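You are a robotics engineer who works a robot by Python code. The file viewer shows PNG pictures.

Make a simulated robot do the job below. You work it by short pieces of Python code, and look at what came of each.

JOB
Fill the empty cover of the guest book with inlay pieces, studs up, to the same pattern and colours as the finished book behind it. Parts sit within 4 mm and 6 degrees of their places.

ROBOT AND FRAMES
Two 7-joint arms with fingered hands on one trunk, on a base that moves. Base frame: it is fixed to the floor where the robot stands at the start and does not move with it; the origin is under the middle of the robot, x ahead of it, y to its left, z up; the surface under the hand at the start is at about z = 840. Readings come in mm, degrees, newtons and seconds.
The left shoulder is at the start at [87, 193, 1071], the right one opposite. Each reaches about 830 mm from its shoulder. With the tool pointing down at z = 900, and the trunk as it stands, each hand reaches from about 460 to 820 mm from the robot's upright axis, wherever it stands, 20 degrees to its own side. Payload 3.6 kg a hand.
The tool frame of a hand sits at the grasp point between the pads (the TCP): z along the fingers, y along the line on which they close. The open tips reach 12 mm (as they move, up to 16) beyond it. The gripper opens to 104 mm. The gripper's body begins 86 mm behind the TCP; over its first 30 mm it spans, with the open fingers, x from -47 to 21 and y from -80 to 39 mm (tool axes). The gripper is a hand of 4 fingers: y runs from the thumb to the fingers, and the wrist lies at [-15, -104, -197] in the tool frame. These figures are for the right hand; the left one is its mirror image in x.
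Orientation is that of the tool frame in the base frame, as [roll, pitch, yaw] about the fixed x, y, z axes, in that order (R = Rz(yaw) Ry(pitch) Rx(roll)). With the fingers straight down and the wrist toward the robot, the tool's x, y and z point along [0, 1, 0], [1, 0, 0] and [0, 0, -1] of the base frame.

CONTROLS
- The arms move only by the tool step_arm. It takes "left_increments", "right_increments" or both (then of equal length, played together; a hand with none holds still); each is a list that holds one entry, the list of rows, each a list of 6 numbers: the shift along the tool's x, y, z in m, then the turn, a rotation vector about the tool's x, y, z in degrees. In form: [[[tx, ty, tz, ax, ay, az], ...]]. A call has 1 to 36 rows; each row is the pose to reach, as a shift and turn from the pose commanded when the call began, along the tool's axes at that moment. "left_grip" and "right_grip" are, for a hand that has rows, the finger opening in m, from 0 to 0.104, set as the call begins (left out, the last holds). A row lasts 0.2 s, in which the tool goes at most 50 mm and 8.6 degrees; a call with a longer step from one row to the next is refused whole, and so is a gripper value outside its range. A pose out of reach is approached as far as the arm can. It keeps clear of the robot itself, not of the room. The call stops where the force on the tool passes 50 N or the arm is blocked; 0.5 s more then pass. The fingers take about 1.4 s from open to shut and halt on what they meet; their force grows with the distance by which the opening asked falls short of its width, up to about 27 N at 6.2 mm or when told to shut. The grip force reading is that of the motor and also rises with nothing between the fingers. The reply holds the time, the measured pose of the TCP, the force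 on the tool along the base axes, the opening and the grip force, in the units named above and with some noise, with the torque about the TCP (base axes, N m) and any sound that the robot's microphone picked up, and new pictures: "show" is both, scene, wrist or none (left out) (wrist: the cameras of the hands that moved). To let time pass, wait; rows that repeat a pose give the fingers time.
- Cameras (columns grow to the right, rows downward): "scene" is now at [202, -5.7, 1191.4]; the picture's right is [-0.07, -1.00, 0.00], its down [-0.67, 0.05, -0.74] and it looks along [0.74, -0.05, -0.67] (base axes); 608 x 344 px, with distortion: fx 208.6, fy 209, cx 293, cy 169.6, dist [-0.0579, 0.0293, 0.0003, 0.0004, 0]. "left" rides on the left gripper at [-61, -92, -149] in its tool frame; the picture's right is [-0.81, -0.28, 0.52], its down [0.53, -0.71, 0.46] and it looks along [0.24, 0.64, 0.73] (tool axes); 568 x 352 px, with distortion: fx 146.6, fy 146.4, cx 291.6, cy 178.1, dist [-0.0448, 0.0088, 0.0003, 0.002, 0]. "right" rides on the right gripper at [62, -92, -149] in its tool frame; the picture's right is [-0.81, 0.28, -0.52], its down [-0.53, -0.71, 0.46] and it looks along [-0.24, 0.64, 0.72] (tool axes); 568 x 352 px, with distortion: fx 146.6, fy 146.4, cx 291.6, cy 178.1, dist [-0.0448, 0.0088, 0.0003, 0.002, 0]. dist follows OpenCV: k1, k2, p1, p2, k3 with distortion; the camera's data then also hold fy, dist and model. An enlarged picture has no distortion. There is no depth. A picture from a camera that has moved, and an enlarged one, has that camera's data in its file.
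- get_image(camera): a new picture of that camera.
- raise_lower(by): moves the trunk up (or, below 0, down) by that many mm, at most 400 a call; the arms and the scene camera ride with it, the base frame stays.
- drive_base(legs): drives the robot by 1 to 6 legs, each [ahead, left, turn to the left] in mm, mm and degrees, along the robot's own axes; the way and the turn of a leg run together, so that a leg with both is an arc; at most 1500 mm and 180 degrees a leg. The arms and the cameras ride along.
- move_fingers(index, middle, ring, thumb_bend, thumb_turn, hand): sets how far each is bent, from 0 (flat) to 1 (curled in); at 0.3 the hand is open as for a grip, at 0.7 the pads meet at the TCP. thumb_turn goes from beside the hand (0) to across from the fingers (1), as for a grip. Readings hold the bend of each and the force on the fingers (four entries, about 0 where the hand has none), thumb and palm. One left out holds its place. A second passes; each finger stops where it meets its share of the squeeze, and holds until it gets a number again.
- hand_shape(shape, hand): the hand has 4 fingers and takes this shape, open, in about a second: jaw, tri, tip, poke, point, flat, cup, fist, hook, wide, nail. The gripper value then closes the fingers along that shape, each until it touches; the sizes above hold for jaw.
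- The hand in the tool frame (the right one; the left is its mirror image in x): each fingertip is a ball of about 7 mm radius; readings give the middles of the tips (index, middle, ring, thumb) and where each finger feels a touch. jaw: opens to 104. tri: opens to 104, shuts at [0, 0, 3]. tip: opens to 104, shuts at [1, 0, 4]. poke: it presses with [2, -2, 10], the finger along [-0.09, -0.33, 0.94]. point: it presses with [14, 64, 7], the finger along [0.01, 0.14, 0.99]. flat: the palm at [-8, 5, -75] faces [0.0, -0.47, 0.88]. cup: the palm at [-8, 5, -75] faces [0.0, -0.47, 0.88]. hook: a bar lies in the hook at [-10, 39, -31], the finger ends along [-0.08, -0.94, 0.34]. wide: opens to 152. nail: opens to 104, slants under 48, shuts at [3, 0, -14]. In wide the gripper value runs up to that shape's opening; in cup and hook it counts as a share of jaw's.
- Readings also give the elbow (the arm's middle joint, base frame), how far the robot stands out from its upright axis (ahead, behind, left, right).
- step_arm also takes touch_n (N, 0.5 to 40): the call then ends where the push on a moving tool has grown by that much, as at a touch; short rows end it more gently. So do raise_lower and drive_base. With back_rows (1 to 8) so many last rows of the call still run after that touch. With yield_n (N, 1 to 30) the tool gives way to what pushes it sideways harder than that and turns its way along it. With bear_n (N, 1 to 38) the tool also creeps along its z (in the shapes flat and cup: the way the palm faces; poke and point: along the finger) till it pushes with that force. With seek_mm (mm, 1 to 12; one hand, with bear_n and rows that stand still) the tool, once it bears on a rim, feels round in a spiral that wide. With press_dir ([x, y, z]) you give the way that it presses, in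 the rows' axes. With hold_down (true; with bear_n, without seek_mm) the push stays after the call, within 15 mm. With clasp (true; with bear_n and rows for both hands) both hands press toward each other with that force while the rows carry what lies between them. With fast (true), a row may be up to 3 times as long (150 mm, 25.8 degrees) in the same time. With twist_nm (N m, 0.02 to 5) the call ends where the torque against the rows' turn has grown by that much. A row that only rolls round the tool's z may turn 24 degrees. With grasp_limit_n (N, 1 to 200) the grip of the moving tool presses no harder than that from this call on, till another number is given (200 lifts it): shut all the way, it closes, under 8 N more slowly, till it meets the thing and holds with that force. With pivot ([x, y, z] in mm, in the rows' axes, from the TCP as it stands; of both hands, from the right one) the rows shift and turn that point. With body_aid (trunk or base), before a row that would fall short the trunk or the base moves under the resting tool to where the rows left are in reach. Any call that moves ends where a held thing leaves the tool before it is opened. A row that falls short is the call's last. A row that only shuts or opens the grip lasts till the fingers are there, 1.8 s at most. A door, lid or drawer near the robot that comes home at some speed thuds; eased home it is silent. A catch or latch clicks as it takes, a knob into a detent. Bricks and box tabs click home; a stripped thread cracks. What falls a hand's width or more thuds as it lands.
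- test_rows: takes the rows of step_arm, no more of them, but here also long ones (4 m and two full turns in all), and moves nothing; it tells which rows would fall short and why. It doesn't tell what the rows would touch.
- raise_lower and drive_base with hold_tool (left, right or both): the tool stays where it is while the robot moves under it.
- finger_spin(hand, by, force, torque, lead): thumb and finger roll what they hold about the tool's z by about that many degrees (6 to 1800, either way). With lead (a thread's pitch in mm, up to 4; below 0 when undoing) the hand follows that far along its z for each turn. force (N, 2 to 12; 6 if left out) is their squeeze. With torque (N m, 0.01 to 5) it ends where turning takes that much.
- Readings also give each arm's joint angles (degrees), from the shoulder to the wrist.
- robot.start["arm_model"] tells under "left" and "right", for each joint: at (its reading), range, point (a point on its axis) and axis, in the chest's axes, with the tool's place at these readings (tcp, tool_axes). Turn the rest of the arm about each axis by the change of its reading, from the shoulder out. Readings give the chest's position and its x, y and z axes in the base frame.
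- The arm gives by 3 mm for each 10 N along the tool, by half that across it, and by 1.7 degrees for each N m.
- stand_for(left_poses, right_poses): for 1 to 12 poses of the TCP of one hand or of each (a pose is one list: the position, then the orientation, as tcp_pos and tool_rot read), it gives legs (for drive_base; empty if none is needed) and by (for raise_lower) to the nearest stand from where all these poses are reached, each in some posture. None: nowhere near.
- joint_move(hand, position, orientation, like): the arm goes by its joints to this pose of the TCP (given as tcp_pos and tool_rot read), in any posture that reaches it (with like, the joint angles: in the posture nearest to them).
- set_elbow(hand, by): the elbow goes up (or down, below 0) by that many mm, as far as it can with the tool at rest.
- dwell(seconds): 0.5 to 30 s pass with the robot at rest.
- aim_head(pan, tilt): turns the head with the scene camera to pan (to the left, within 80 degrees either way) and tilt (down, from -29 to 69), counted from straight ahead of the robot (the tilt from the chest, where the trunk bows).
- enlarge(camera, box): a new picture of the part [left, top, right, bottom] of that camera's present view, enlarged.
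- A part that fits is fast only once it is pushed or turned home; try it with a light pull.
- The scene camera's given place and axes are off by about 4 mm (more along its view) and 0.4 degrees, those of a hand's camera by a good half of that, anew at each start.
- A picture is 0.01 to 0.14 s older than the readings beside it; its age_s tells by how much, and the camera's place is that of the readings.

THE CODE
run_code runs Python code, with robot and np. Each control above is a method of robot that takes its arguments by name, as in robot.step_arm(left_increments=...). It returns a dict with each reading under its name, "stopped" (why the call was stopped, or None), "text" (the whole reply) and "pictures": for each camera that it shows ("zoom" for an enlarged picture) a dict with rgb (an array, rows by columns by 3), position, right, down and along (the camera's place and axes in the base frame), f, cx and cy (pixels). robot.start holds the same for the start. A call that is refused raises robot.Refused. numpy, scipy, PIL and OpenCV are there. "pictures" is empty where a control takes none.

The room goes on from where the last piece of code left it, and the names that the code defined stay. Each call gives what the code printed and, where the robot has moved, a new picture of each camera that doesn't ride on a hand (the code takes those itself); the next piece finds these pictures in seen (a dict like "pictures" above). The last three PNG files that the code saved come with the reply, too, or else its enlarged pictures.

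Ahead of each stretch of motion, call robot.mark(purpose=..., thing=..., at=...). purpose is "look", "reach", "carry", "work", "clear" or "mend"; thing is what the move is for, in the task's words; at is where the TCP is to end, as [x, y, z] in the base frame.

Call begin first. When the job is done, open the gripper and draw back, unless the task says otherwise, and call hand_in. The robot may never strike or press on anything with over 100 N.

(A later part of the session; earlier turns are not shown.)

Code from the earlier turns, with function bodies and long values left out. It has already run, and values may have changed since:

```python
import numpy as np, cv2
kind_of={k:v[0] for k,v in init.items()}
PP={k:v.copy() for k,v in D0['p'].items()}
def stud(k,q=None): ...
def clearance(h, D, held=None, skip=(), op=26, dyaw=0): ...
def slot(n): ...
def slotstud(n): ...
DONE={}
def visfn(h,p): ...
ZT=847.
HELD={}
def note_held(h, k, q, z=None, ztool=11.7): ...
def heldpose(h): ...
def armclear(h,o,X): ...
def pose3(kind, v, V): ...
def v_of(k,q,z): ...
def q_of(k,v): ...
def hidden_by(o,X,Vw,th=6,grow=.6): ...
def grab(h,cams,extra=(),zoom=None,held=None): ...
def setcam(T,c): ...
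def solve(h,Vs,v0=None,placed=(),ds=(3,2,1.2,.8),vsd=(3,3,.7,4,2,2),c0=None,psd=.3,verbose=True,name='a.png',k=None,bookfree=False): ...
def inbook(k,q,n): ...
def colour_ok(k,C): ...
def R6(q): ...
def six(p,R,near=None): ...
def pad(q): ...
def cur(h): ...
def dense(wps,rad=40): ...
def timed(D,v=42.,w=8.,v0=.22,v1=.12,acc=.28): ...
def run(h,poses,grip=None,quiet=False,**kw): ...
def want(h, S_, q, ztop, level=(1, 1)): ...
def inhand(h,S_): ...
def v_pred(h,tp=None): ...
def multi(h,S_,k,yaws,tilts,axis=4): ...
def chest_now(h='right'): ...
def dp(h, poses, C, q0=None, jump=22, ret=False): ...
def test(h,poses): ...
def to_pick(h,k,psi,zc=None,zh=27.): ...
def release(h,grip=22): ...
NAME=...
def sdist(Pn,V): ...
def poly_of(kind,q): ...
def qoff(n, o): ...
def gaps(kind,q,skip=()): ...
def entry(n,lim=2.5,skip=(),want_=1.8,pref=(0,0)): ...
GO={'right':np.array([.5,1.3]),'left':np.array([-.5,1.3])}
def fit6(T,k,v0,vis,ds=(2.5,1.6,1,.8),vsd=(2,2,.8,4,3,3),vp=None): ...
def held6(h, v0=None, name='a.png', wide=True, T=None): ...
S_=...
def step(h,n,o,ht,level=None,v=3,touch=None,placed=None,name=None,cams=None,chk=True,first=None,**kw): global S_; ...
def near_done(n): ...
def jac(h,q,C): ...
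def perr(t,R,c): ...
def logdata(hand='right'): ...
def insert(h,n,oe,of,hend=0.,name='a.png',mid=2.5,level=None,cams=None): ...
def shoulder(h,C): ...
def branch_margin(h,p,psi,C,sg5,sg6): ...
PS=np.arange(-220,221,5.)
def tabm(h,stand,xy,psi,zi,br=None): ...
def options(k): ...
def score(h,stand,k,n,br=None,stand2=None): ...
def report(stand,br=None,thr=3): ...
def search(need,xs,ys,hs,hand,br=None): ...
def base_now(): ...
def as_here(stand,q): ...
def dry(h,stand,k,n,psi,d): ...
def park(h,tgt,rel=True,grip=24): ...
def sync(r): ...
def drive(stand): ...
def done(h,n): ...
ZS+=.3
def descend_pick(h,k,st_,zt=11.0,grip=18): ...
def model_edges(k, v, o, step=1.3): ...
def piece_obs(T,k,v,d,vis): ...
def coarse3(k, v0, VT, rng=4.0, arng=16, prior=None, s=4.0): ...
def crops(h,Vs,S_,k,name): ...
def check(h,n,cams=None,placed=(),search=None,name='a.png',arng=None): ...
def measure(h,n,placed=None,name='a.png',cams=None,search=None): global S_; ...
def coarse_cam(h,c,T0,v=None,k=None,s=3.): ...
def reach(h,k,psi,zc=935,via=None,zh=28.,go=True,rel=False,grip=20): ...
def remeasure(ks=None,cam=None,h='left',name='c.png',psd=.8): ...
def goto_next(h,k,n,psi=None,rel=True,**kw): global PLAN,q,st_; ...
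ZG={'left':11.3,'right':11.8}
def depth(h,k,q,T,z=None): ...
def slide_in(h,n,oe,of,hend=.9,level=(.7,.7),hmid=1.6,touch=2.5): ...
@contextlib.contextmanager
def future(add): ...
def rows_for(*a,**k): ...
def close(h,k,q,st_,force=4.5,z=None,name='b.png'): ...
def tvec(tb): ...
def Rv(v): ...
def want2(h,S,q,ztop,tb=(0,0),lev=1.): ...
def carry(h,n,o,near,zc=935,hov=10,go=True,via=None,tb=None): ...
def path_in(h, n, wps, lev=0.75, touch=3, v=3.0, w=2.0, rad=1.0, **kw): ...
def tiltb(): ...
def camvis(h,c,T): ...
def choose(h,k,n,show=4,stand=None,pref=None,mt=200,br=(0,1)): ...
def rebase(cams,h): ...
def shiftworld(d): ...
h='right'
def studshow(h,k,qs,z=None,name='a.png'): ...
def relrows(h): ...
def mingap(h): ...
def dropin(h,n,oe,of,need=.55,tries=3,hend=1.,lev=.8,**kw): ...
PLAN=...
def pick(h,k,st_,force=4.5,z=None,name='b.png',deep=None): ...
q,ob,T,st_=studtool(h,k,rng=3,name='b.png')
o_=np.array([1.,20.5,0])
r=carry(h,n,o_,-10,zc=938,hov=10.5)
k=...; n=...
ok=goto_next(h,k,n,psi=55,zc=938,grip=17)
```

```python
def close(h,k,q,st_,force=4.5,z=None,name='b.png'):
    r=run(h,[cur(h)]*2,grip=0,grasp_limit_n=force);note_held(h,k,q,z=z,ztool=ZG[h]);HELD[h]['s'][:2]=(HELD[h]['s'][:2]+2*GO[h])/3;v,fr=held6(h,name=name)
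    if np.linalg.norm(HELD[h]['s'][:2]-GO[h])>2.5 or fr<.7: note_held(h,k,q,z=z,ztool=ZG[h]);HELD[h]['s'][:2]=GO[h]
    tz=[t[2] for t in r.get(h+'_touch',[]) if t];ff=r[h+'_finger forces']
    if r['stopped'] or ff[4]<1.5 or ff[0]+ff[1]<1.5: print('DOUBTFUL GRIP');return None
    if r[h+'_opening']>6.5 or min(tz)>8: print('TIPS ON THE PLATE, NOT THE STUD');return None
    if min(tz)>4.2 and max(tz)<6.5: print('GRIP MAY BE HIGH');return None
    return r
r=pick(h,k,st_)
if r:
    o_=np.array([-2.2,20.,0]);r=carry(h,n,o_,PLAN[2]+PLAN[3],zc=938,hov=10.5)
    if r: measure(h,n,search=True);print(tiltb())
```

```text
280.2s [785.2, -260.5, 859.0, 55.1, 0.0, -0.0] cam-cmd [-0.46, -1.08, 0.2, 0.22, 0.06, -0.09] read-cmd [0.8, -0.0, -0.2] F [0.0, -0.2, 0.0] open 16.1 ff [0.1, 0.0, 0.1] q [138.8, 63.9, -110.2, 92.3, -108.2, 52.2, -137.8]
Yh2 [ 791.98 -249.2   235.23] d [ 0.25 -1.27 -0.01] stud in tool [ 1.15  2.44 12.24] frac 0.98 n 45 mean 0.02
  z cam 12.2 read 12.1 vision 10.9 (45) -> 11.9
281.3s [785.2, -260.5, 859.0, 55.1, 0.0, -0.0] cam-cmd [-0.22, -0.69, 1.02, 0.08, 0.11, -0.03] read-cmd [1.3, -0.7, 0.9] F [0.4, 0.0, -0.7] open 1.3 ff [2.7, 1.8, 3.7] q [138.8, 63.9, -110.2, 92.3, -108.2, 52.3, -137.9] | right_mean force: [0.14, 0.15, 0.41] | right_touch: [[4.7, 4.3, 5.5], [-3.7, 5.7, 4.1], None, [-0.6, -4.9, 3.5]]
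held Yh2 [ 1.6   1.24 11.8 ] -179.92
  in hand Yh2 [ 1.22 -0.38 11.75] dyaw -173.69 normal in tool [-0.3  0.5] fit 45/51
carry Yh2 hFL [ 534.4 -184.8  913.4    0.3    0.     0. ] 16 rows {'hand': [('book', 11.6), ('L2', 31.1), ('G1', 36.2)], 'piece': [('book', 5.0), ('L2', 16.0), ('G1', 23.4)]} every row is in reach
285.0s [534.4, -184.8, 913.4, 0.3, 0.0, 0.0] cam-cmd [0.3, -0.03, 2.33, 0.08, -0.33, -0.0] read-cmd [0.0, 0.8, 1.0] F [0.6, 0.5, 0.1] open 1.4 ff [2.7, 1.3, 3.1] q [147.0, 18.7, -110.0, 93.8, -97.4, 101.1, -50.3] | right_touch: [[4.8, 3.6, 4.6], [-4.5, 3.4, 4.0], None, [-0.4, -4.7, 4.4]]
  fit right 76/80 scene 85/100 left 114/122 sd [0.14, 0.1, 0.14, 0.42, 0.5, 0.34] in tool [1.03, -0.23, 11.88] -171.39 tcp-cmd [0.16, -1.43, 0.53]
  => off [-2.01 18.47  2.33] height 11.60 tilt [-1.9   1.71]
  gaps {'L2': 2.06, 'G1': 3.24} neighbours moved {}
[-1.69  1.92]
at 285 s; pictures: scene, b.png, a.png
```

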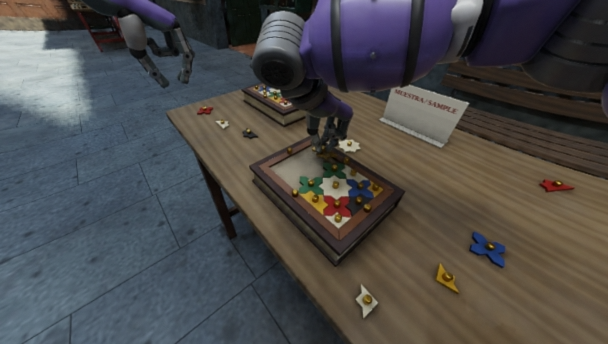

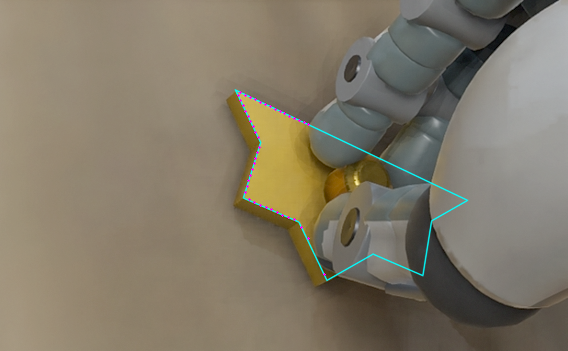

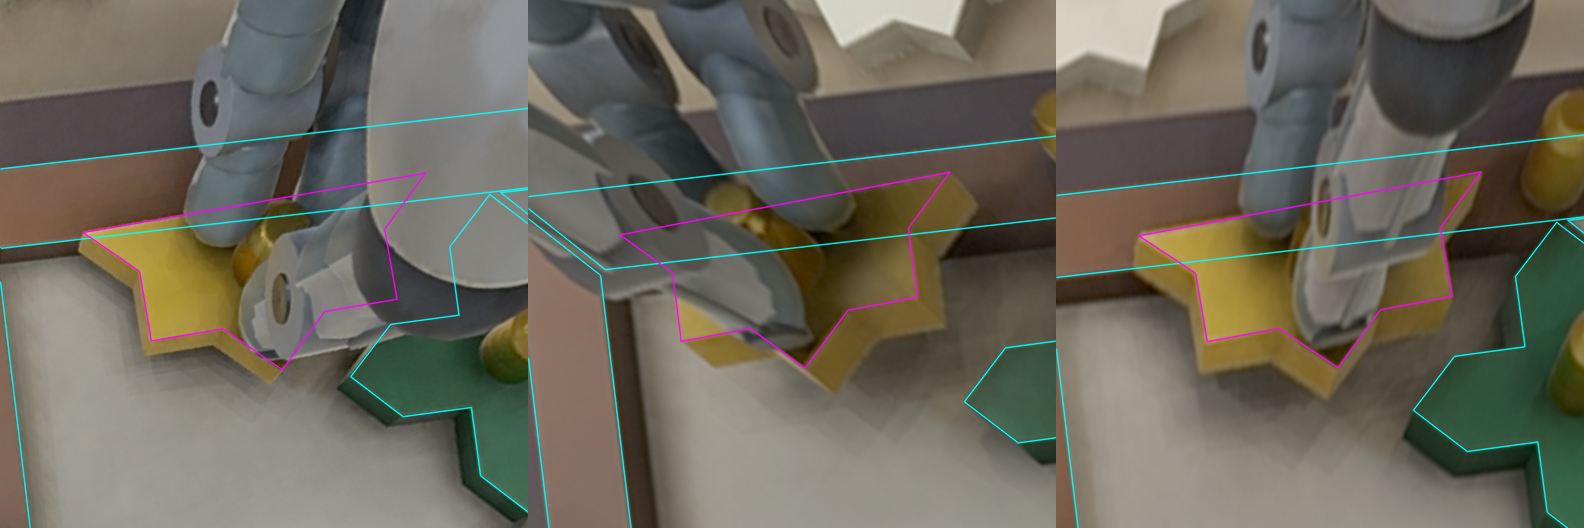

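```python
path_in(h,n,[(-1.7,18.3,.5,8.),(-1.6,18,0,3.2),(.8,14.5,0,2.1),(1.1,-.9,0,1.1)],lev=.6,v=3.3,touch=3.5);print(tiltb())
if abs(S_['off'][:2]).max()<2.2 and S_['v'][2]-ZS<2.2:
    done(h,n);k='St1';n='sL';a,d=choose(h,k,n,show=3);print(dry(h,base_now(),k,n,a,d))
```

```text
move [5.04, -19.11, -10.52, -2.33, 1.07, -1.1] 10 rows
287.3s [539.5, -203.8, 903.6, -2.0, 1.0, -1.1] cam-cmd [-1.88, 0.27, 0.96, 0.09, -0.09, -0.22] read-cmd [-1.6, 1.9, -0.7] F [0.2, 1.1, -0.6] open 1.4 ff [2.8, 1.3, 3.2] q [146.8, 21.0, -111.0, 99.5, -98.6, 101.8, -44.1] | right_touch: [[5.6, 4.0, 5.4], [-3.9, 3.5, 3.4], None, [-0.5, -5.1, 4.3]]
  fit right 41/43 scene 38/39 left 61/63 sd [0.2, 0.16, 0.2, 0.57, 0.69, 0.41] in tool [1.19, -0.44, 11.8] -171.17 tcp-cmd [-1.01, -1.63, -0.57]
  => off [-0.21 -0.76  0.27] height 0.08 tilt [-0.11  0.56]
  gaps {'L2': 1.35, 'Wh1': 2.42, 'G1': -0.7} neighbours moved {'G1': [-0.7, -0.5, -0.3]}
[-0.04  0.57]
   St1 sL score 57.9 psi 0 turn 23 margin 18 ('book', 29.8) ('Yh2', 11.3)
   St1 sL score 57.7 psi -5 turn 23 margin 18 ('book', 30.4) ('Yh2', 11.4)
   St1 sL score 57.7 psi 5 turn 23 margin 18 ('book', 29.5) ('G2', 11.0)
every row is in reach
at 287 s; pictures: scene, a.png
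```

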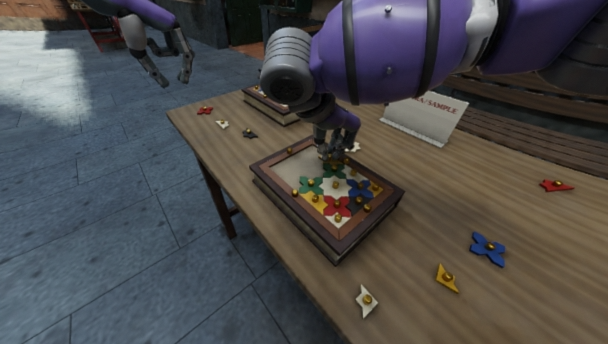

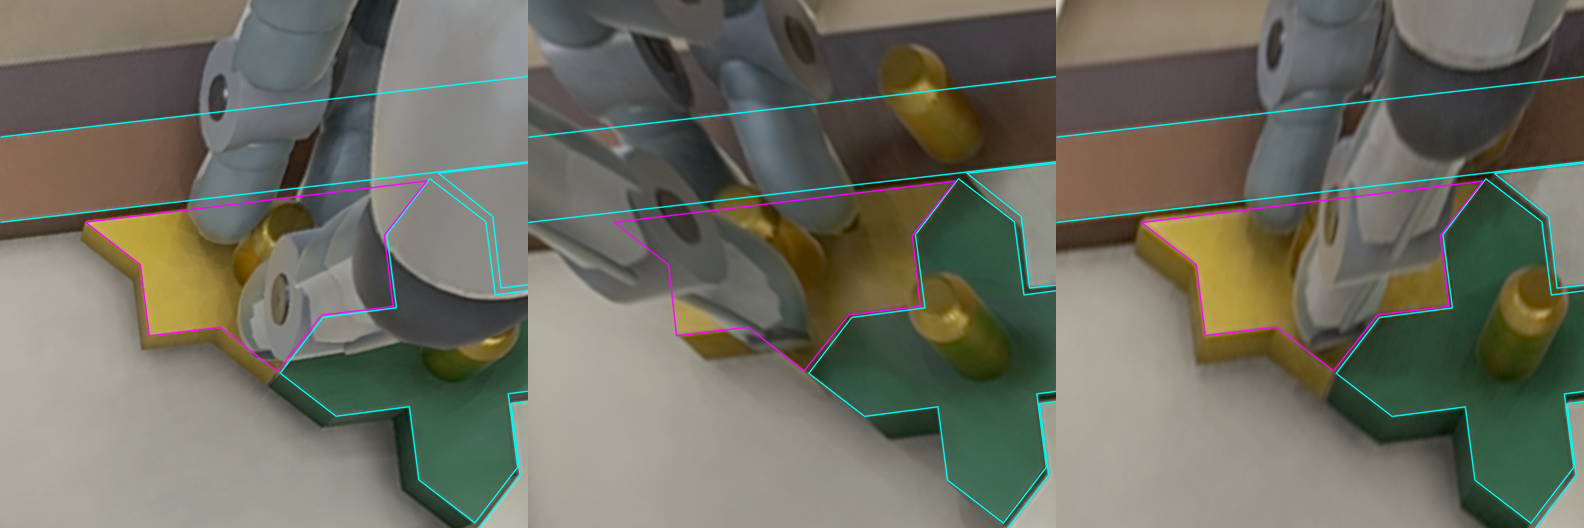

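```python
k='Yh2';n='hFL';DONE.pop(k);PP['G1']=S_['p']['G1'].copy()
path_in(h,n,[(1.5,-.7,0,.6)],lev=0,v=2,touch=3.5,name=None);done(h,n)
k='St1';n='sL';ok=goto_next(h,k,n,psi=0,zc=938,grip=17);print(ok,PLAN)
for o in[(0,16,0),(0,14,0),(0,8,0),(0,-.6,0)]: print(o,{a:round(float(b),2) for a,b in gaps('star',qoff(n,o)).items()})
```

```text
move [1.68, 0.26, 0.52, -0.27, -0.01, -0.01] 2 rows
288.3s [541.2, -203.5, 904.1, -2.3, 1.0, -1.1] cam-cmd [-2.67, 0.76, 0.33, -0.09, -0.1, -0.21] read-cmd [-2.9, 0.2, 0.6] F [-0.7, 0.3, 0.2] open 1.3 ff [2.7, 1.4, 3.2] q [146.8, 21.0, -110.9, 99.2, -98.4, 102.0, -44.0] | right_touch: [[4.8, 5.0, 4.1], [-4.4, 3.6, 4.2], None, [0.3, -5.2, 4.0]]
  fit right 38/38 scene 40/42 left 58/60 sd [0.19, 0.17, 0.19, 0.58, 0.71, 0.41] in tool [1.1, -0.38, 11.99] -170.5 tcp-cmd [-1.28, -2.05, -0.13]
  => off [ 1.23 -1.18  0.45] height 0.85 tilt [-0.3   0.63]
  gaps {'L2': -0.18, 'Wh1': 1.83, 'G1': 0.11} neighbours moved {}
   St1 sL score 57.9 psi 0 turn 23 margin 18 ('book', 29.8) ('Yh2', 12.2)
   St1 sL score 57.8 psi -5 turn 23 margin 18 ('book', 30.4) ('Yh2', 12.2)
   St1 sL score 57.6 psi 5 turn 23 margin 18 ('book', 29.5) ('G2', 11.0)
reach St1 12 rows [('Yh2', 10.3), ('L2', 10.7), ('book', 15.3)] every row is in reach
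292.0s [663.3, -151.2, 875.0, 0.0, 0.0, 0.0] cam-cmd [-0.44, -0.16, 2.3, -0.09, -0.02, 0.04] read-cmd [0.3, -0.4, 0.2] F [-0.3, 1.2, -0.3] open 16.6 ff [0.1, 0.1, 0.1] q [141.2, 23.6, -115.5, 75.5, -105.3, 88.9, -68.4]
St1 [ 663.51 -148.26   28.43] d [0.16 2.97 0.06] stud in tool [ 3.13  0.62 30.3 ] frac 0.81 n 75 mean 0.07
  placed: far [0.7, -0.3, -0.1]; right [-0.0, -0.5, -0.0]; near [-0.3, 0.1, 0.0]; qFR [1.0, -1.0, -0.2]; qNR [-0.7, -0.8, 0.1]; cFR [1.4, -0.9, 0.1]; hFR [1.0, -1.4, 0.0]; hNR [-0.8, 0.0, 0.1]; hR [1.9, -0.6, 0.0]; left [0.2, 0.0, 0.3]; cNR [-0.7, -1.0, -0.5]; sR [-0.4, -1.2, 0.6]; cFM [0.4, -1.7, -1.0] moved [-0.0, -0.7, -1.8]; cNM [-0.8, 0.2, 1.1]; hFL [1.1, -1.9, 0.0] moved [-0.2, -0.7, -0.4]
True ('St1', 'sL', 0, 23)
(0, 16, 0) {'wall': 33.04, 'G1': 4.35, 'G2': 3.26}
(0, 14, 0) {'wall': 35.04, 'G1': 2.92, 'G2': 1.97}
(0, 8, 0) {'wall': 41.04, 'G1': 1.34, 'G2': 1.7}
(0, -0.6, 0) {'wall': 49.04, 'St2': 1.64, 'G1': 1.19, 'G2': -0.62, 'Yh2': 2.31}
at 292 s; pictures: scene, a.png, b.png, c.png
```

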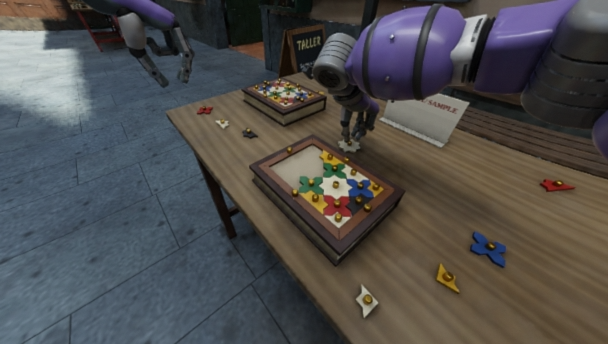

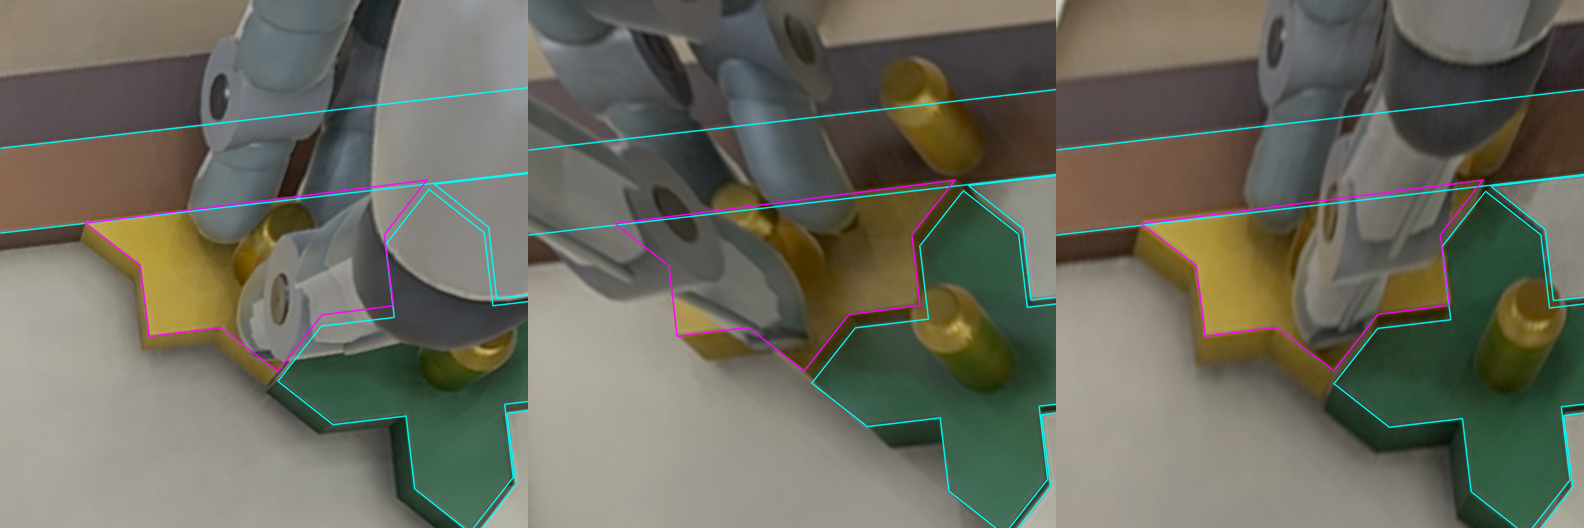

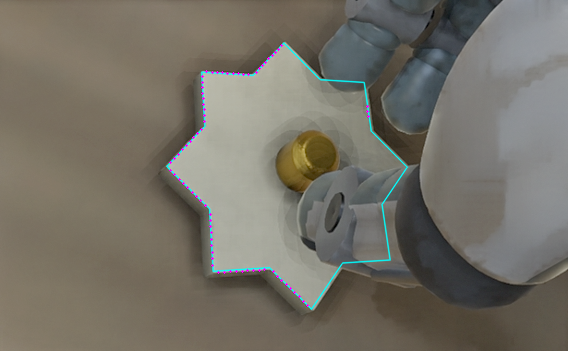

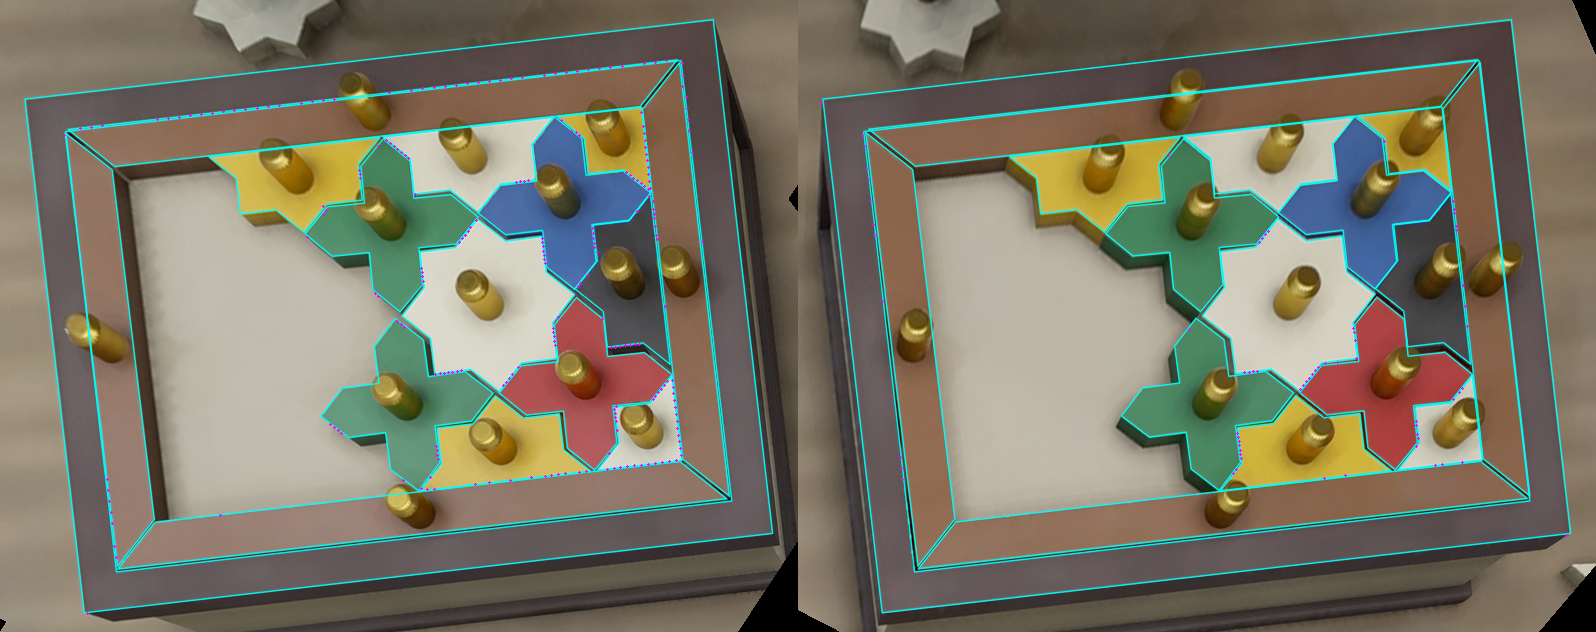

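```python
r=pick(h,k,st_)
if r:
    o_=np.array([-.3,17.5,0]);r=carry(h,n,o_,PLAN[2]+PLAN[3],zc=938,hov=10.5)
    if r: measure(h,n,search=True);print(tiltb())
```

```text
294.0s [662.6, -148.7, 857.1, -0.0, -0.0, 0.0] cam-cmd [-0.61, -0.23, 1.48, 0.04, 0.07, 0.11] read-cmd [-0.1, -0.5, 0.8] F [0.0, 0.1, 0.4] open 17.3 ff [0.0, 0.0, 0.3] q [139.3, 22.9, -115.8, 74.7, -106.2, 87.7, -67.6] | right_touch: [None, None, None, [2.6, -19.3, 12.9]] | stopped in row 6 (right hand): the force on the tool changed by as much as was asked; the commanded pose now lies on the row's line, as far along as the tool got
St1 [ 662.93 -148.61   28.58] d [-0.58 -0.36  0.15] stud in tool [ 0.33  0.94 11.95] frac 0.95 n 60 mean 0.02
  z cam 11.9 read 11.5 vision 10.9 (43) -> 11.6
295.3s [662.6, -148.7, 857.4, -0.0, -0.0, 0.0] cam-cmd [-0.73, -0.23, 1.63, 0.05, 0.06, 0.09] read-cmd [-0.2, -0.5, 1.0] F [-0.3, -1.0, 0.9] open 2.1 ff [1.7, 3.0, 4.6] q [139.4, 22.9, -115.8, 74.7, -106.3, 87.7, -67.6] | right_mean force: [-0.02, -0.15, 0.88] | right_touch: [[3.6, 6.1, 3.6], [-4.9, 6.3, 4.1], None, [1.4, -4.5, 4.5]]
held St1 [ 0.44  0.9  11.8 ] 28.55
  in hand St1 [ 0.78  1.4  11.63] dyaw 28.35 normal in tool [-0.6 -0.3] fit 49/51
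carry St1 sL [ 483.3 -193.1  913.3   23.2    0.     0. ] 14 rows {'hand': [('book', 13.6), ('Yh2', 26.9), ('S1', 34.0)], 'piece': [('book', 7.0), ('S1', 18.1), ('Yh2', 18.6)]} every row is in reach
298.6s [483.3, -193.1, 913.3, 23.2, 0.0, 0.0] cam-cmd [-0.75, -0.39, 2.37, 0.05, 0.18, -0.18] read-cmd [0.8, -0.4, 1.2] F [-1.1, -1.1, 0.4] open 4.0 ff [2.5, 3.7, 4.6] q [149.8, 20.8, -108.3, 107.9, -102.3, 93.8, -58.7] | right_touch: [[3.5, 6.0, 4.6], [-4.8, 5.7, 3.9], None, [0.8, -3.5, 4.7]]
  fit right 84/84 scene 120/144 left 133/139 sd [0.1, 0.08, 0.12, 0.2, 0.31, 0.25] in tool [1.01, 1.3, 10.86] 26.65 tcp-cmd [0.42, -2.5, 0.74]
  => off [-0.34 15.02 -1.62] height 12.78 tilt [-0.05 -0.1 ]
  gaps {'G1': 3.88, 'G2': 2.35} neighbours moved {}
[-0.06 -0.09]
at 299 s; pictures: scene, b.png, a.png
```

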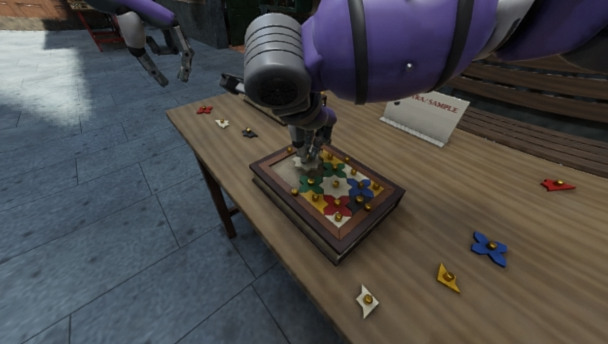

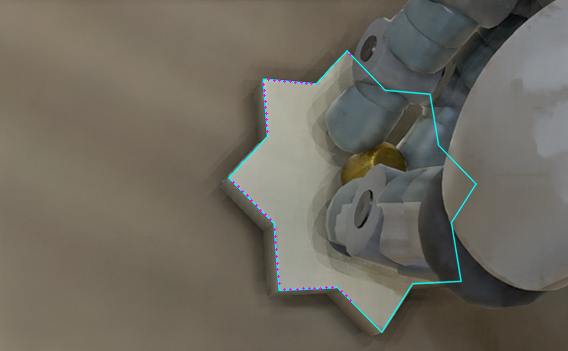

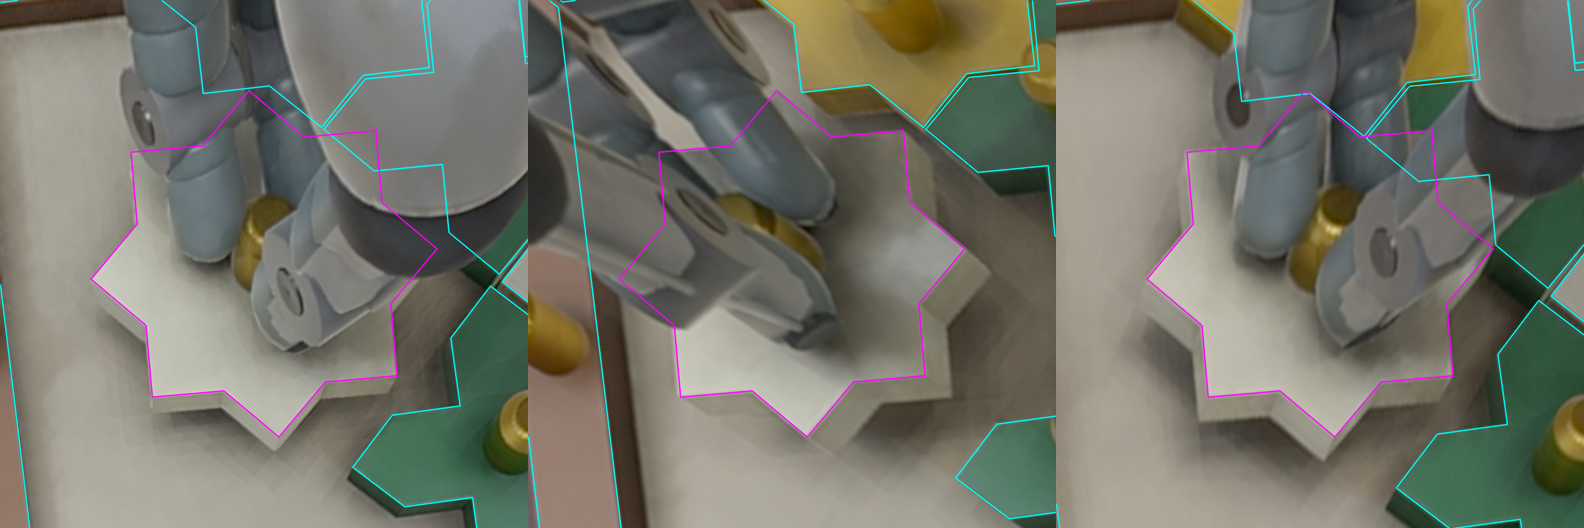

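```python
path_in(h,n,[(.1,15.2,-.5,8.),(.1,15,0,3.2),(0,12,0,2.1),(0.,-.8,0,1.0)],lev=0,v=3.3,touch=3.5);print(tiltb())
if abs(S_['off'][:2]).max()<2.2 and S_['v'][2]-ZS<2.4:
    done(h,n);PP['G2']=S_['p']['G2'].copy()
    FS=[('left','Wh2','hNL'),('right','Wq2','qFL'),('right','Yq2','qNL'),('left','K2','hL'),('left','R2','cFL'),('right','B2','cNL')]
    for h_,k_,n_ in FS:
        if h_=='right':
            try: choose(h_,k_,n_,show=2)
            except Exception: print(k_,'none from here')
```

```text
move [2.19, -15.7, -11.78, 1.62, -0.0, 0.0] 9 rows
300.7s [485.5, -209.0, 902.3, 24.9, 0.0, -0.0] cam-cmd [-1.33, 0.23, 1.75, -0.05, 0.08, 0.05] read-cmd [-2.2, -0.8, -0.3] F [1.0, 0.3, 0.9] open 4.0 ff [2.4, 3.7, 4.6] q [149.2, 23.1, -109.1, 112.8, -104.1, 93.2, -57.1] | right_touch: [[4.3, 5.9, 4.1], [-4.6, 5.4, 4.5], None, [0.1, -3.6, 3.7]]
  fit right 46/46 scene 83/88 left 81/83 sd [0.1, 0.09, 0.13, 0.22, 0.32, 0.26] in tool [1.01, 1.36, 11.11] 26.71 tcp-cmd [-0.38, -2.35, 0.26]
  => off [-0.72 -0.54 -0.07] height 0.26 tilt [0.18 0.05]
  gaps {'St2': 1.53, 'G1': 1.35, 'G2': -0.55, 'Yh2': 2.94} neighbours moved {}
[0.19 0.03]
Wq2 none from here
Yq2 none from here
   B2 cNL score 47.8 psi -80 turn 125 margin 15 ('Yq2', 86.1) ('S1', 11.2)
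   B2 cNL score 47.7 psi -85 turn 125 margin 16 ('Yq2', 85.0) ('S1', 11.3)
at 301 s; pictures: scene, a.png
```

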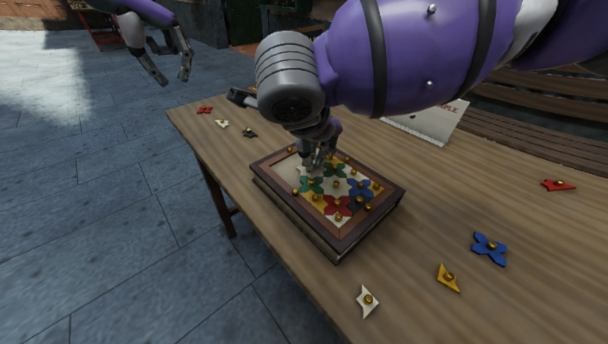

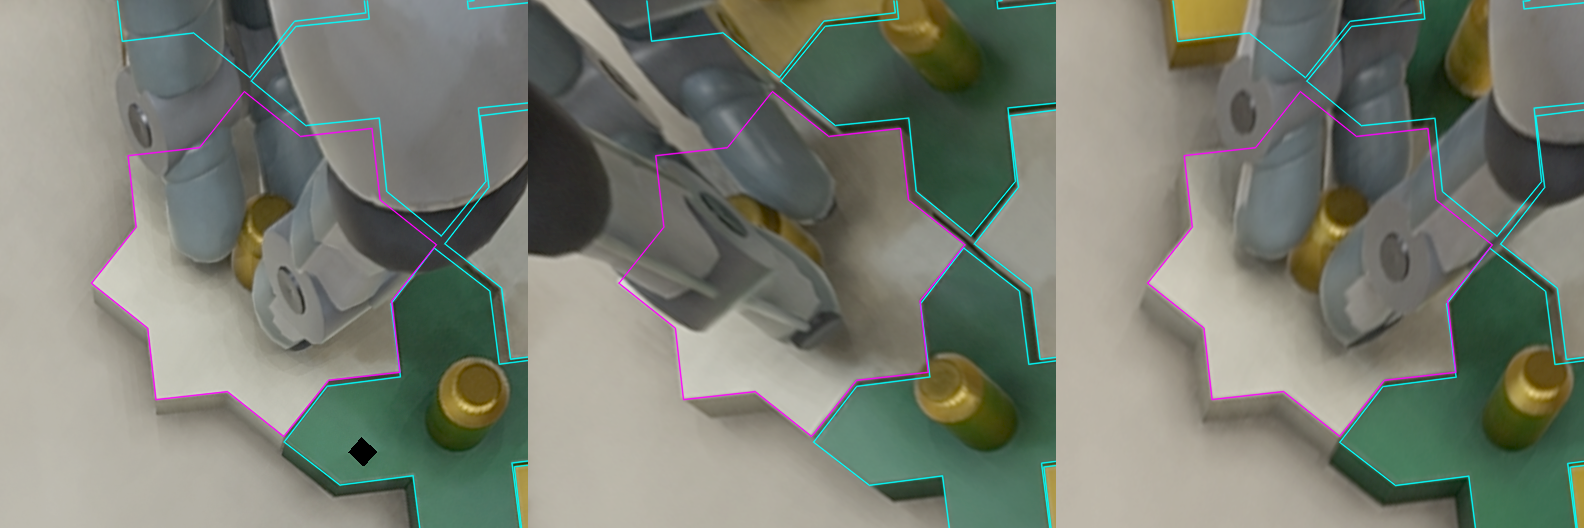

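```python
DONE.pop(k);path_in(h,n,[(.15,-.6,0,.7)],lev=0,v=2,touch=3.5,name=None);done(h,n)
LASTS=[('Wh2','hNL'),('Wq2','qFL'),('Yq2','qNL'),('K2','hL'),('R2','cFL'),('B2','cNL')];TAB={};fut={}
for k_,n_ in LASTS:
    with future(fut):
        per={'cross':90}.get(kind_of[k_],360);d0=(slot(n_)[2]-PP[k_][2]+per/2)%per-per/2
        for h_ in('left','right'):
            A=np.arange(-180,180,5);cp=np.array([clearance(h_,[np.r_[stud(k_),ZT+11,a]],skip=[k_],op=22)['hand'][0][1] for a in A])
            c2=np.array([[x for x in clearance(h_,[np.r_[slotstud(n_),ZS+11.5,a]],skip=[k_],op=15)['hand'] if x[0]!='book'][0][1] for a in A])
            TAB[h_,k_]=(A,cp,c2,[d0+per*i for i in range(-3,4) if abs(d0+per*i)<=(230 if per==360 else 140)])
    fut[k_]=n_
def best(h_,k_,n_,st):
    A,cp,c2,ds=TAB[h_,k_];mp=np.minimum(tabm(h_,st,stud(k_),PS,0),tabm(h_,st,stud(k_),PS,1));b=(-99,)
    for d in ds:
        m=np.minimum(mp,tabm(h_,st,slotstud(n_),PS+d,1));C2=np.interp(PS+d,A,c2,period=360);CP=np.interp(PS,A,cp,period=360)
        sc=np.minimum(np.minimum(m,16),np.minimum(C2,6)*3)+.1*np.minimum(m,25)+.2*np.minimum(C2,7)-np.maximum(0,12-CP)-.004*abs(d);j=sc.argmax()
        if sc[j]>b[0]: b=(round(float(sc[j]),1),h_,int(PS[j]),round(d),round(m[j]),round(float(C2[j]),1))
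    return b
out=[]
for x in(-80,-40,0,40):
  for y in(-200,-150,-100,-50,0,50):
    for a in(-20,-10,0,10,20):
        st=np.array([x,y,a],float);bs=[max(best(h_,k_,n_,st) for h_ in('left','right')) for k_,n_ in LASTS];out.append((min(b[0] for b in bs)+.1*sum(b[0] for b in bs),(x,y,a),bs))
out.sort(key=lambda o:-o[0])
for o in out[:6]: print(round(o[0],1),o[1],o[2])
```

```text
move [0.88, 0.04, 0.44, 0.07, 0.0, -0.0] 2 rows
301.5s [486.4, -209.0, 902.7, 24.9, 0.0, -0.0] cam-cmd [-0.54, -0.52, 0.49, -0.09, -0.02, 0.03] read-cmd [-0.5, -0.7, -0.8] F [0.0, 0.9, -0.3] open 4.0 ff [2.6, 3.7, 5.3] q [149.1, 23.3, -109.2, 112.7, -104.2, 93.1, -57.3] | right_touch: [[4.4, 6.0, 4.1], [-5.4, 5.9, 4.4], None, [0.7, -5.1, 4.5]]
  fit right 47/47 scene 81/85 left 80/83 sd [0.1, 0.09, 0.13, 0.23, 0.33, 0.25] in tool [1.03, 1.31, 11.03] 26.69 tcp-cmd [0.23, -2.13, -0.67]
  => off [ 0.73 -0.46 -0.1 ] height -0.15 tilt [-0.01  0.  ]
  gaps {'St2': 2.14, 'G1': 0.5, 'G2': -0.02, 'Yh2': 1.81} neighbours moved {}
29.1 (-80, -100, 0) [(19.6, 'left', -115, 0, 25, 5.4), (19.1, 'right', -60, 94, 21, 28.7), (19.0, 'right', -35, -12, 16, 15.1), (19.5, 'left', -100, 89, 28, 7.7), (19.9, 'left', -45, -7, 35, 6.9), (17.6, 'right', -35, 35, 20, 4.9)]
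29.0 (-80, -150, 0) [(19.3, 'left', -115, 0, 22, 5.4), (18.8, 'right', -60, 94, 18, 28.7), (18.4, 'right', -25, -12, 15, 18.8), (19.5, 'left', -100, 89, 29, 7.7), (19.9, 'left', -45, -7, 40, 6.9), (17.6, 'right', -35, 35, 20, 4.9)]
28.4 (-80, -150, 10) [(19.1, 'left', -115, 0, 20, 5.4), (18.4, 'right', -65, 94, 16, 26.7), (17.6, 'right', -35, -12, 15, 15.1), (19.5, 'left', -100, 89, 27, 7.7), (19.9, 'left', -45, -7, 31, 6.9), (17.2, 'right', -35, 35, 16, 4.9)]
28.0 (-80, -200, 20) [(18.8, 'left', -55, 0, 27, 5.1), (17.0, 'right', -120, 94, 15, 17.0), (17.0, 'right', -150, -12, 14, 17.0), (19.5, 'left', -95, 89, 24, 8.4), (19.7, 'left', -45, -7, 24, 6.9), (18.3, 'right', -85, 125, 16, 5.7)]
27.6 (-80, -200, 0) [(19.0, 'left', -10, 0, 17, 6.5), (18.9, 'left', -60, 94, 19, 28.7), (16.5, 'right', 10, -12, 14, 16.5), (19.5, 'left', -100, 89, 29, 7.7), (19.9, 'left', -45, -7, 40, 6.9), (17.6, 'right', -35, 35, 20, 4.9)]
27.5 (-40, -200, -10) [(19.1, 'left', -115, 0, 21, 5.4), (19.5, 'left', -125, 94, 26, 17.9), (19.2, 'left', -65, -12, 18, 12.5), (16.4, 'left', -110, 89, 14, 5.3), (19.9, 'left', -45, -7, 33, 6.9), (16.6, 'right', 0, 35, 16, 4.7)]
at 301 s; pictures: scene, a.png
```

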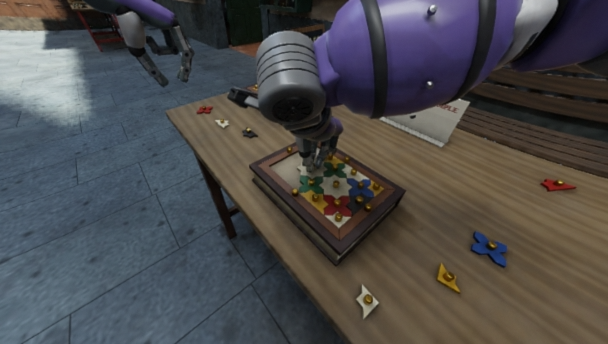

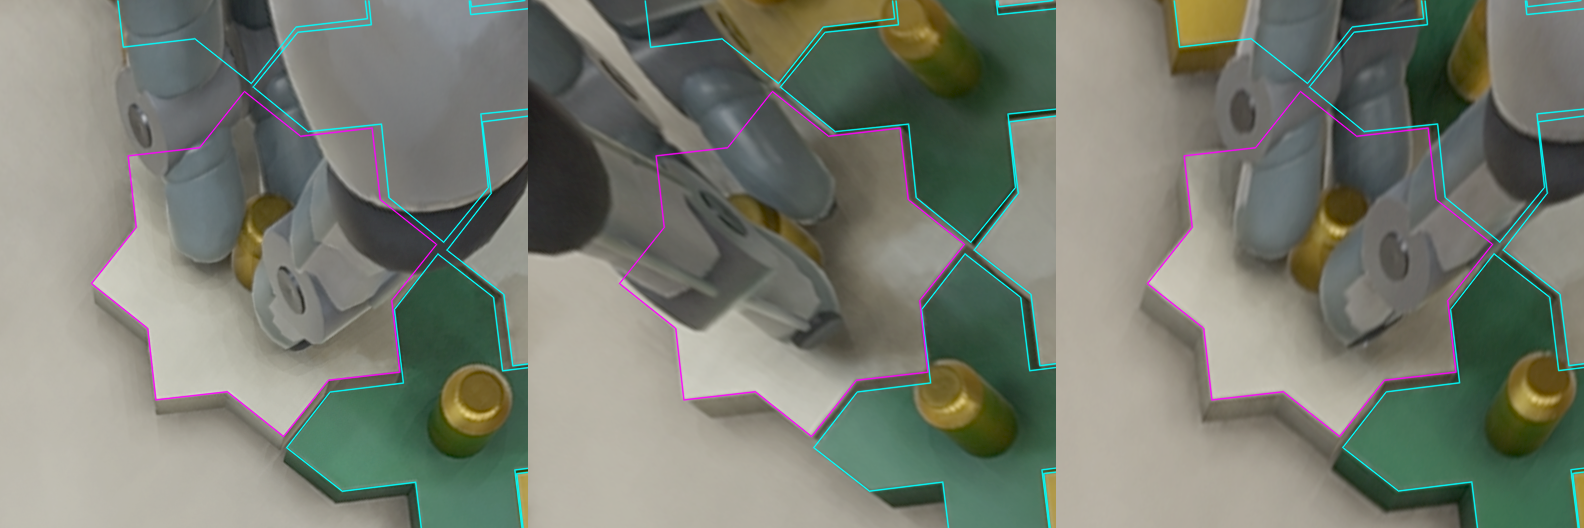

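```python
DONE.pop(k);path_in(h,n,[(.1,-.55,0,.1)],lev=0,v=2,touch=3.5,name=None);done(h,n)
ST=np.array([-75,-100,0.]);fut={}
for h_,k_,n_ in[('right','Wq2','qFL'),('left','Wh2','hNL'),('left','K2','hL'),('left','R2','cFL'),('right','Yq2','qNL'),('right','B2','cNL')]:
    with future(fut): a,d=choose(h_,k_,n_,show=3,stand=ST,pref=-50)
    print('   dry',dry(h_,ST,k_,n_,a,d)[:100]);fut[k_]=n_
print(as_here(ST,np.r_[stud('Wq2')+[10,15],1010,-60]))
```

```text
move [-0.62, -0.17, 0.25, 0.1, 0.0, 0.0] 1 rows
301.9s [485.8, -209.1, 903.0, 25.0, 0.0, -0.0] cam-cmd [-1.01, 0.18, 0.63, -0.21, 0.05, 0.02] read-cmd [-0.8, 0.7, -0.3] F [0.6, 0.2, 0.5] open 4.0 ff [2.7, 3.6, 4.9] q [149.1, 23.1, -109.2, 112.5, -104.2, 93.1, -57.3] | right_touch: [[3.8, 5.9, 4.3], [-4.8, 6.1, 3.7], None, [0.0, -5.3, 3.6]]
  fit right 47/47 scene 82/85 left 80/84 sd [0.1, 0.09, 0.13, 0.23, 0.33, 0.25] in tool [0.98, 1.35, 11.09] 26.65 tcp-cmd [0.11, -1.5, -0.86]
  => off [ 0.11  0.06 -0.13] height -0.15 tilt [-0.12 -0.09]
  gaps {'St2': 2.26, 'G1': 1.14, 'G2': 0.5, 'Yh2': 2.6} neighbours moved {}
   Wq2 qFL score 49.9 psi -60 turn 94 margin 19 ('book', 15.0) ('S1', 28.7)
   Wq2 qFL score 49.4 psi -55 turn 94 margin 14 ('book', 18.4) ('S1', 30.9)
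   Wq2 qFL score 46.5 psi -65 turn 94 margin 21 ('book', 11.8) ('S1', 26.5)
   dry every row is in reach
   Wh2 hNL score 53.6 psi -5 turn 0 margin 14 ('K2', 75.0) ('G2', 7.7)
   Wh2 hNL score 52.5 psi 0 turn 0 margin 13 ('K2', 77.9) ('G2', 9.2)
   Wh2 hNL score 52.5 psi -10 turn 0 margin 15 ('K2', 72.3) ('G2', 6.3)
   dry left hand would fall short: row 4, 5, 6 (row 4: the arm would meet the other arm; short by 5.0 mm an
   K2 hL score 54.0 psi -90 turn 89 margin 25 ('sample', 67.2) ('S1', 7.9)
   K2 hL score 53.9 psi -95 turn 89 margin 26 ('sample', 64.7) ('S1', 9.1)
   K2 hL score 53.7 psi -100 turn 89 margin 27 ('sample', 61.3) ('S1', 7.9)
   dry left hand would fall short: row 5, 6 (row 5: the arm would meet the other arm; short by 84.0 mm and 
   R2 cFL score 58.6 psi -45 turn -7 margin 35 ('sample', 94.9) ('Yh2', 7.1)
   R2 cFL score 55.4 psi -50 turn -7 margin 35 ('sample', 95.1) ('Yh2', 5.9)
   R2 cFL score 55.1 psi -40 turn -7 margin 35 ('sample', 94.9) ('Yh2', 5.9)
   dry left hand would fall short: row 5, 6 (row 5: the arm would meet the other arm; short by 61.0 mm and 
   Yq2 qNL score 56.1 psi -40 turn -12 margin 16 ('B2', 63.7) ('Wh2', 13.4)
   Yq2 qNL score 55.6 psi -35 turn -12 margin 16 ('B2', 62.3) ('Wh2', 14.9)
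   Yq2 qNL score 55.3 psi -45 turn -12 margin 15 ('B2', 65.3) ('Wh2', 12.4)
   dry every row is in reach
   B2 cNL score 50.5 psi -35 turn 35 margin 19 ('book', 103.3) ('Yq2', 4.8)
   B2 cNL score 49.7 psi -30 turn 35 margin 19 ('book', 104.1) ('K2', 4.6)
   B2 cNL score 46.5 psi -25 turn 35 margin 20 ('book', 105.4) ('K2', 3.6)
   dry every row is in reach
[ 699.89868806 -354.23276412 1010.            0.5           0.            0.        ]
at 302 s; pictures: scene, a.png
```

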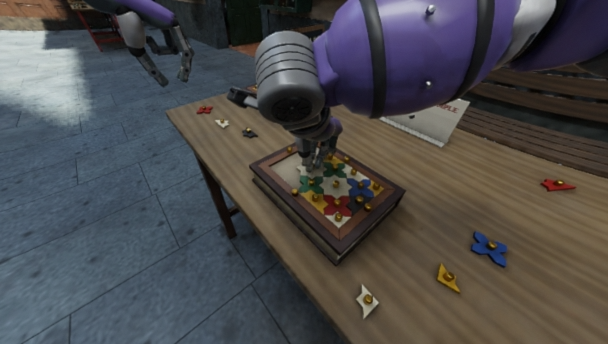

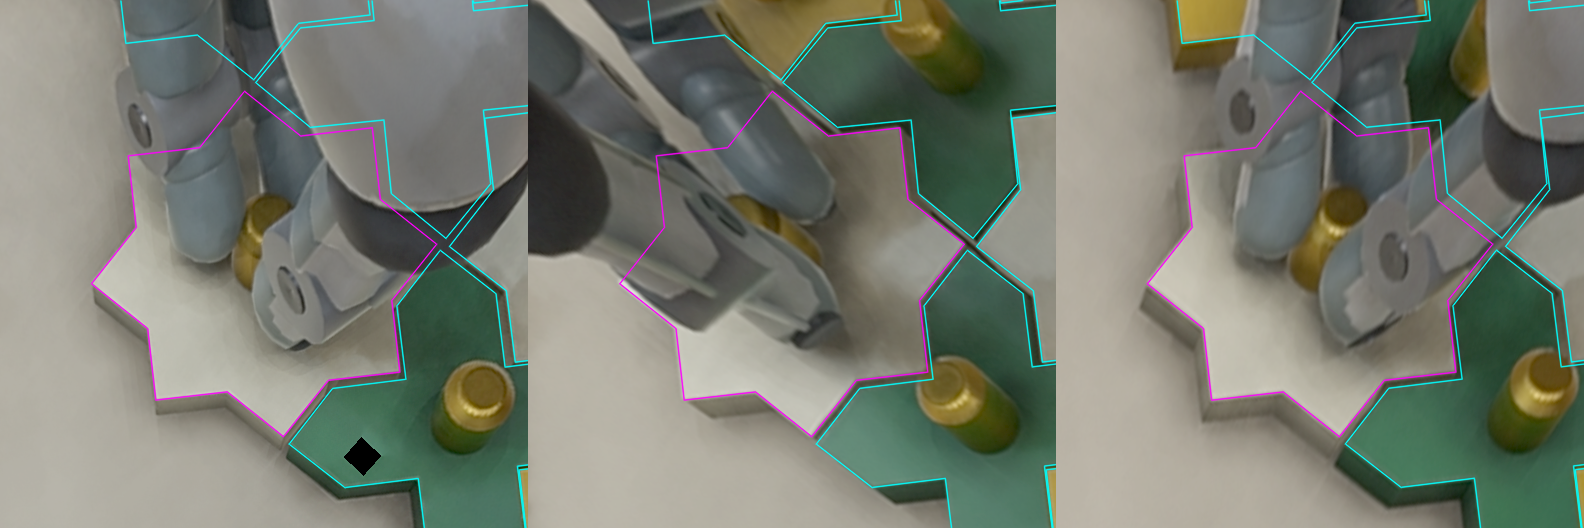

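```python
r=park('right',[700,-354,1010,.5],grip=19)
if r and not r['stopped']:
    robot.mark(purpose='reach',thing=NAME['Wq2'],at=[float(v) for v in np.r_[stud('Wq2'),ZT+11.8]])
    drive(ST);print(base_now(),cur('left'),cur('right'))
    o=rebase(['scene','left','right'],'right')
```

```text
14 every row is in reach [('St1', 11.2, np.float64(0.0)), ('book', 14.1, np.float64(0.0)), ('G2', 17.8, np.float64(0.0))]
305.9s [700.0, -354.0, 1010.0, 0.5, 0.0, 0.0] cam-cmd [-1.3, -1.61, 1.14, 0.02, -0.06, -0.17] read-cmd [-0.9, -0.5, -0.7] F [-0.1, 0.4, -0.1] open 18.3 ff [0.0, 0.0, 0.1] q [162.9, 60.1, -108.0, 114.1, -103.0, 108.8, -75.6]
leg [ 55.6 609.7] -60.5
None 311.9 [-95.1, -90.4, 2.3] [-19.1, -88.8, 1070.4] [656.0, 286.0, 467.0, 521.0] [ 501.2  117.4 1053.3  -50.4   -0.9   -1.1] [ 415.8 -393.2 1010.4  -57.6   -0.1   -0.1] ['cut short']
[-95.1 -90.4   2.3] [ 501.1969664   117.43965185 1053.30373637  -50.39164686   -0.87291877   -1.12419994] [ 415.75532609 -393.20353087 1010.35057404  -57.64968956   -0.13247596   -0.11128883]
scene [-1.17  1.7   0.26] [0.01 0.   0.04]
left [-1.07  0.73 -0.03] [ 0.    0.09 -0.06]
right [-0.51  3.41  0.88] [ 0.21 -0.14  0.11]
at 312 s; pictures: scene, c.png
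```

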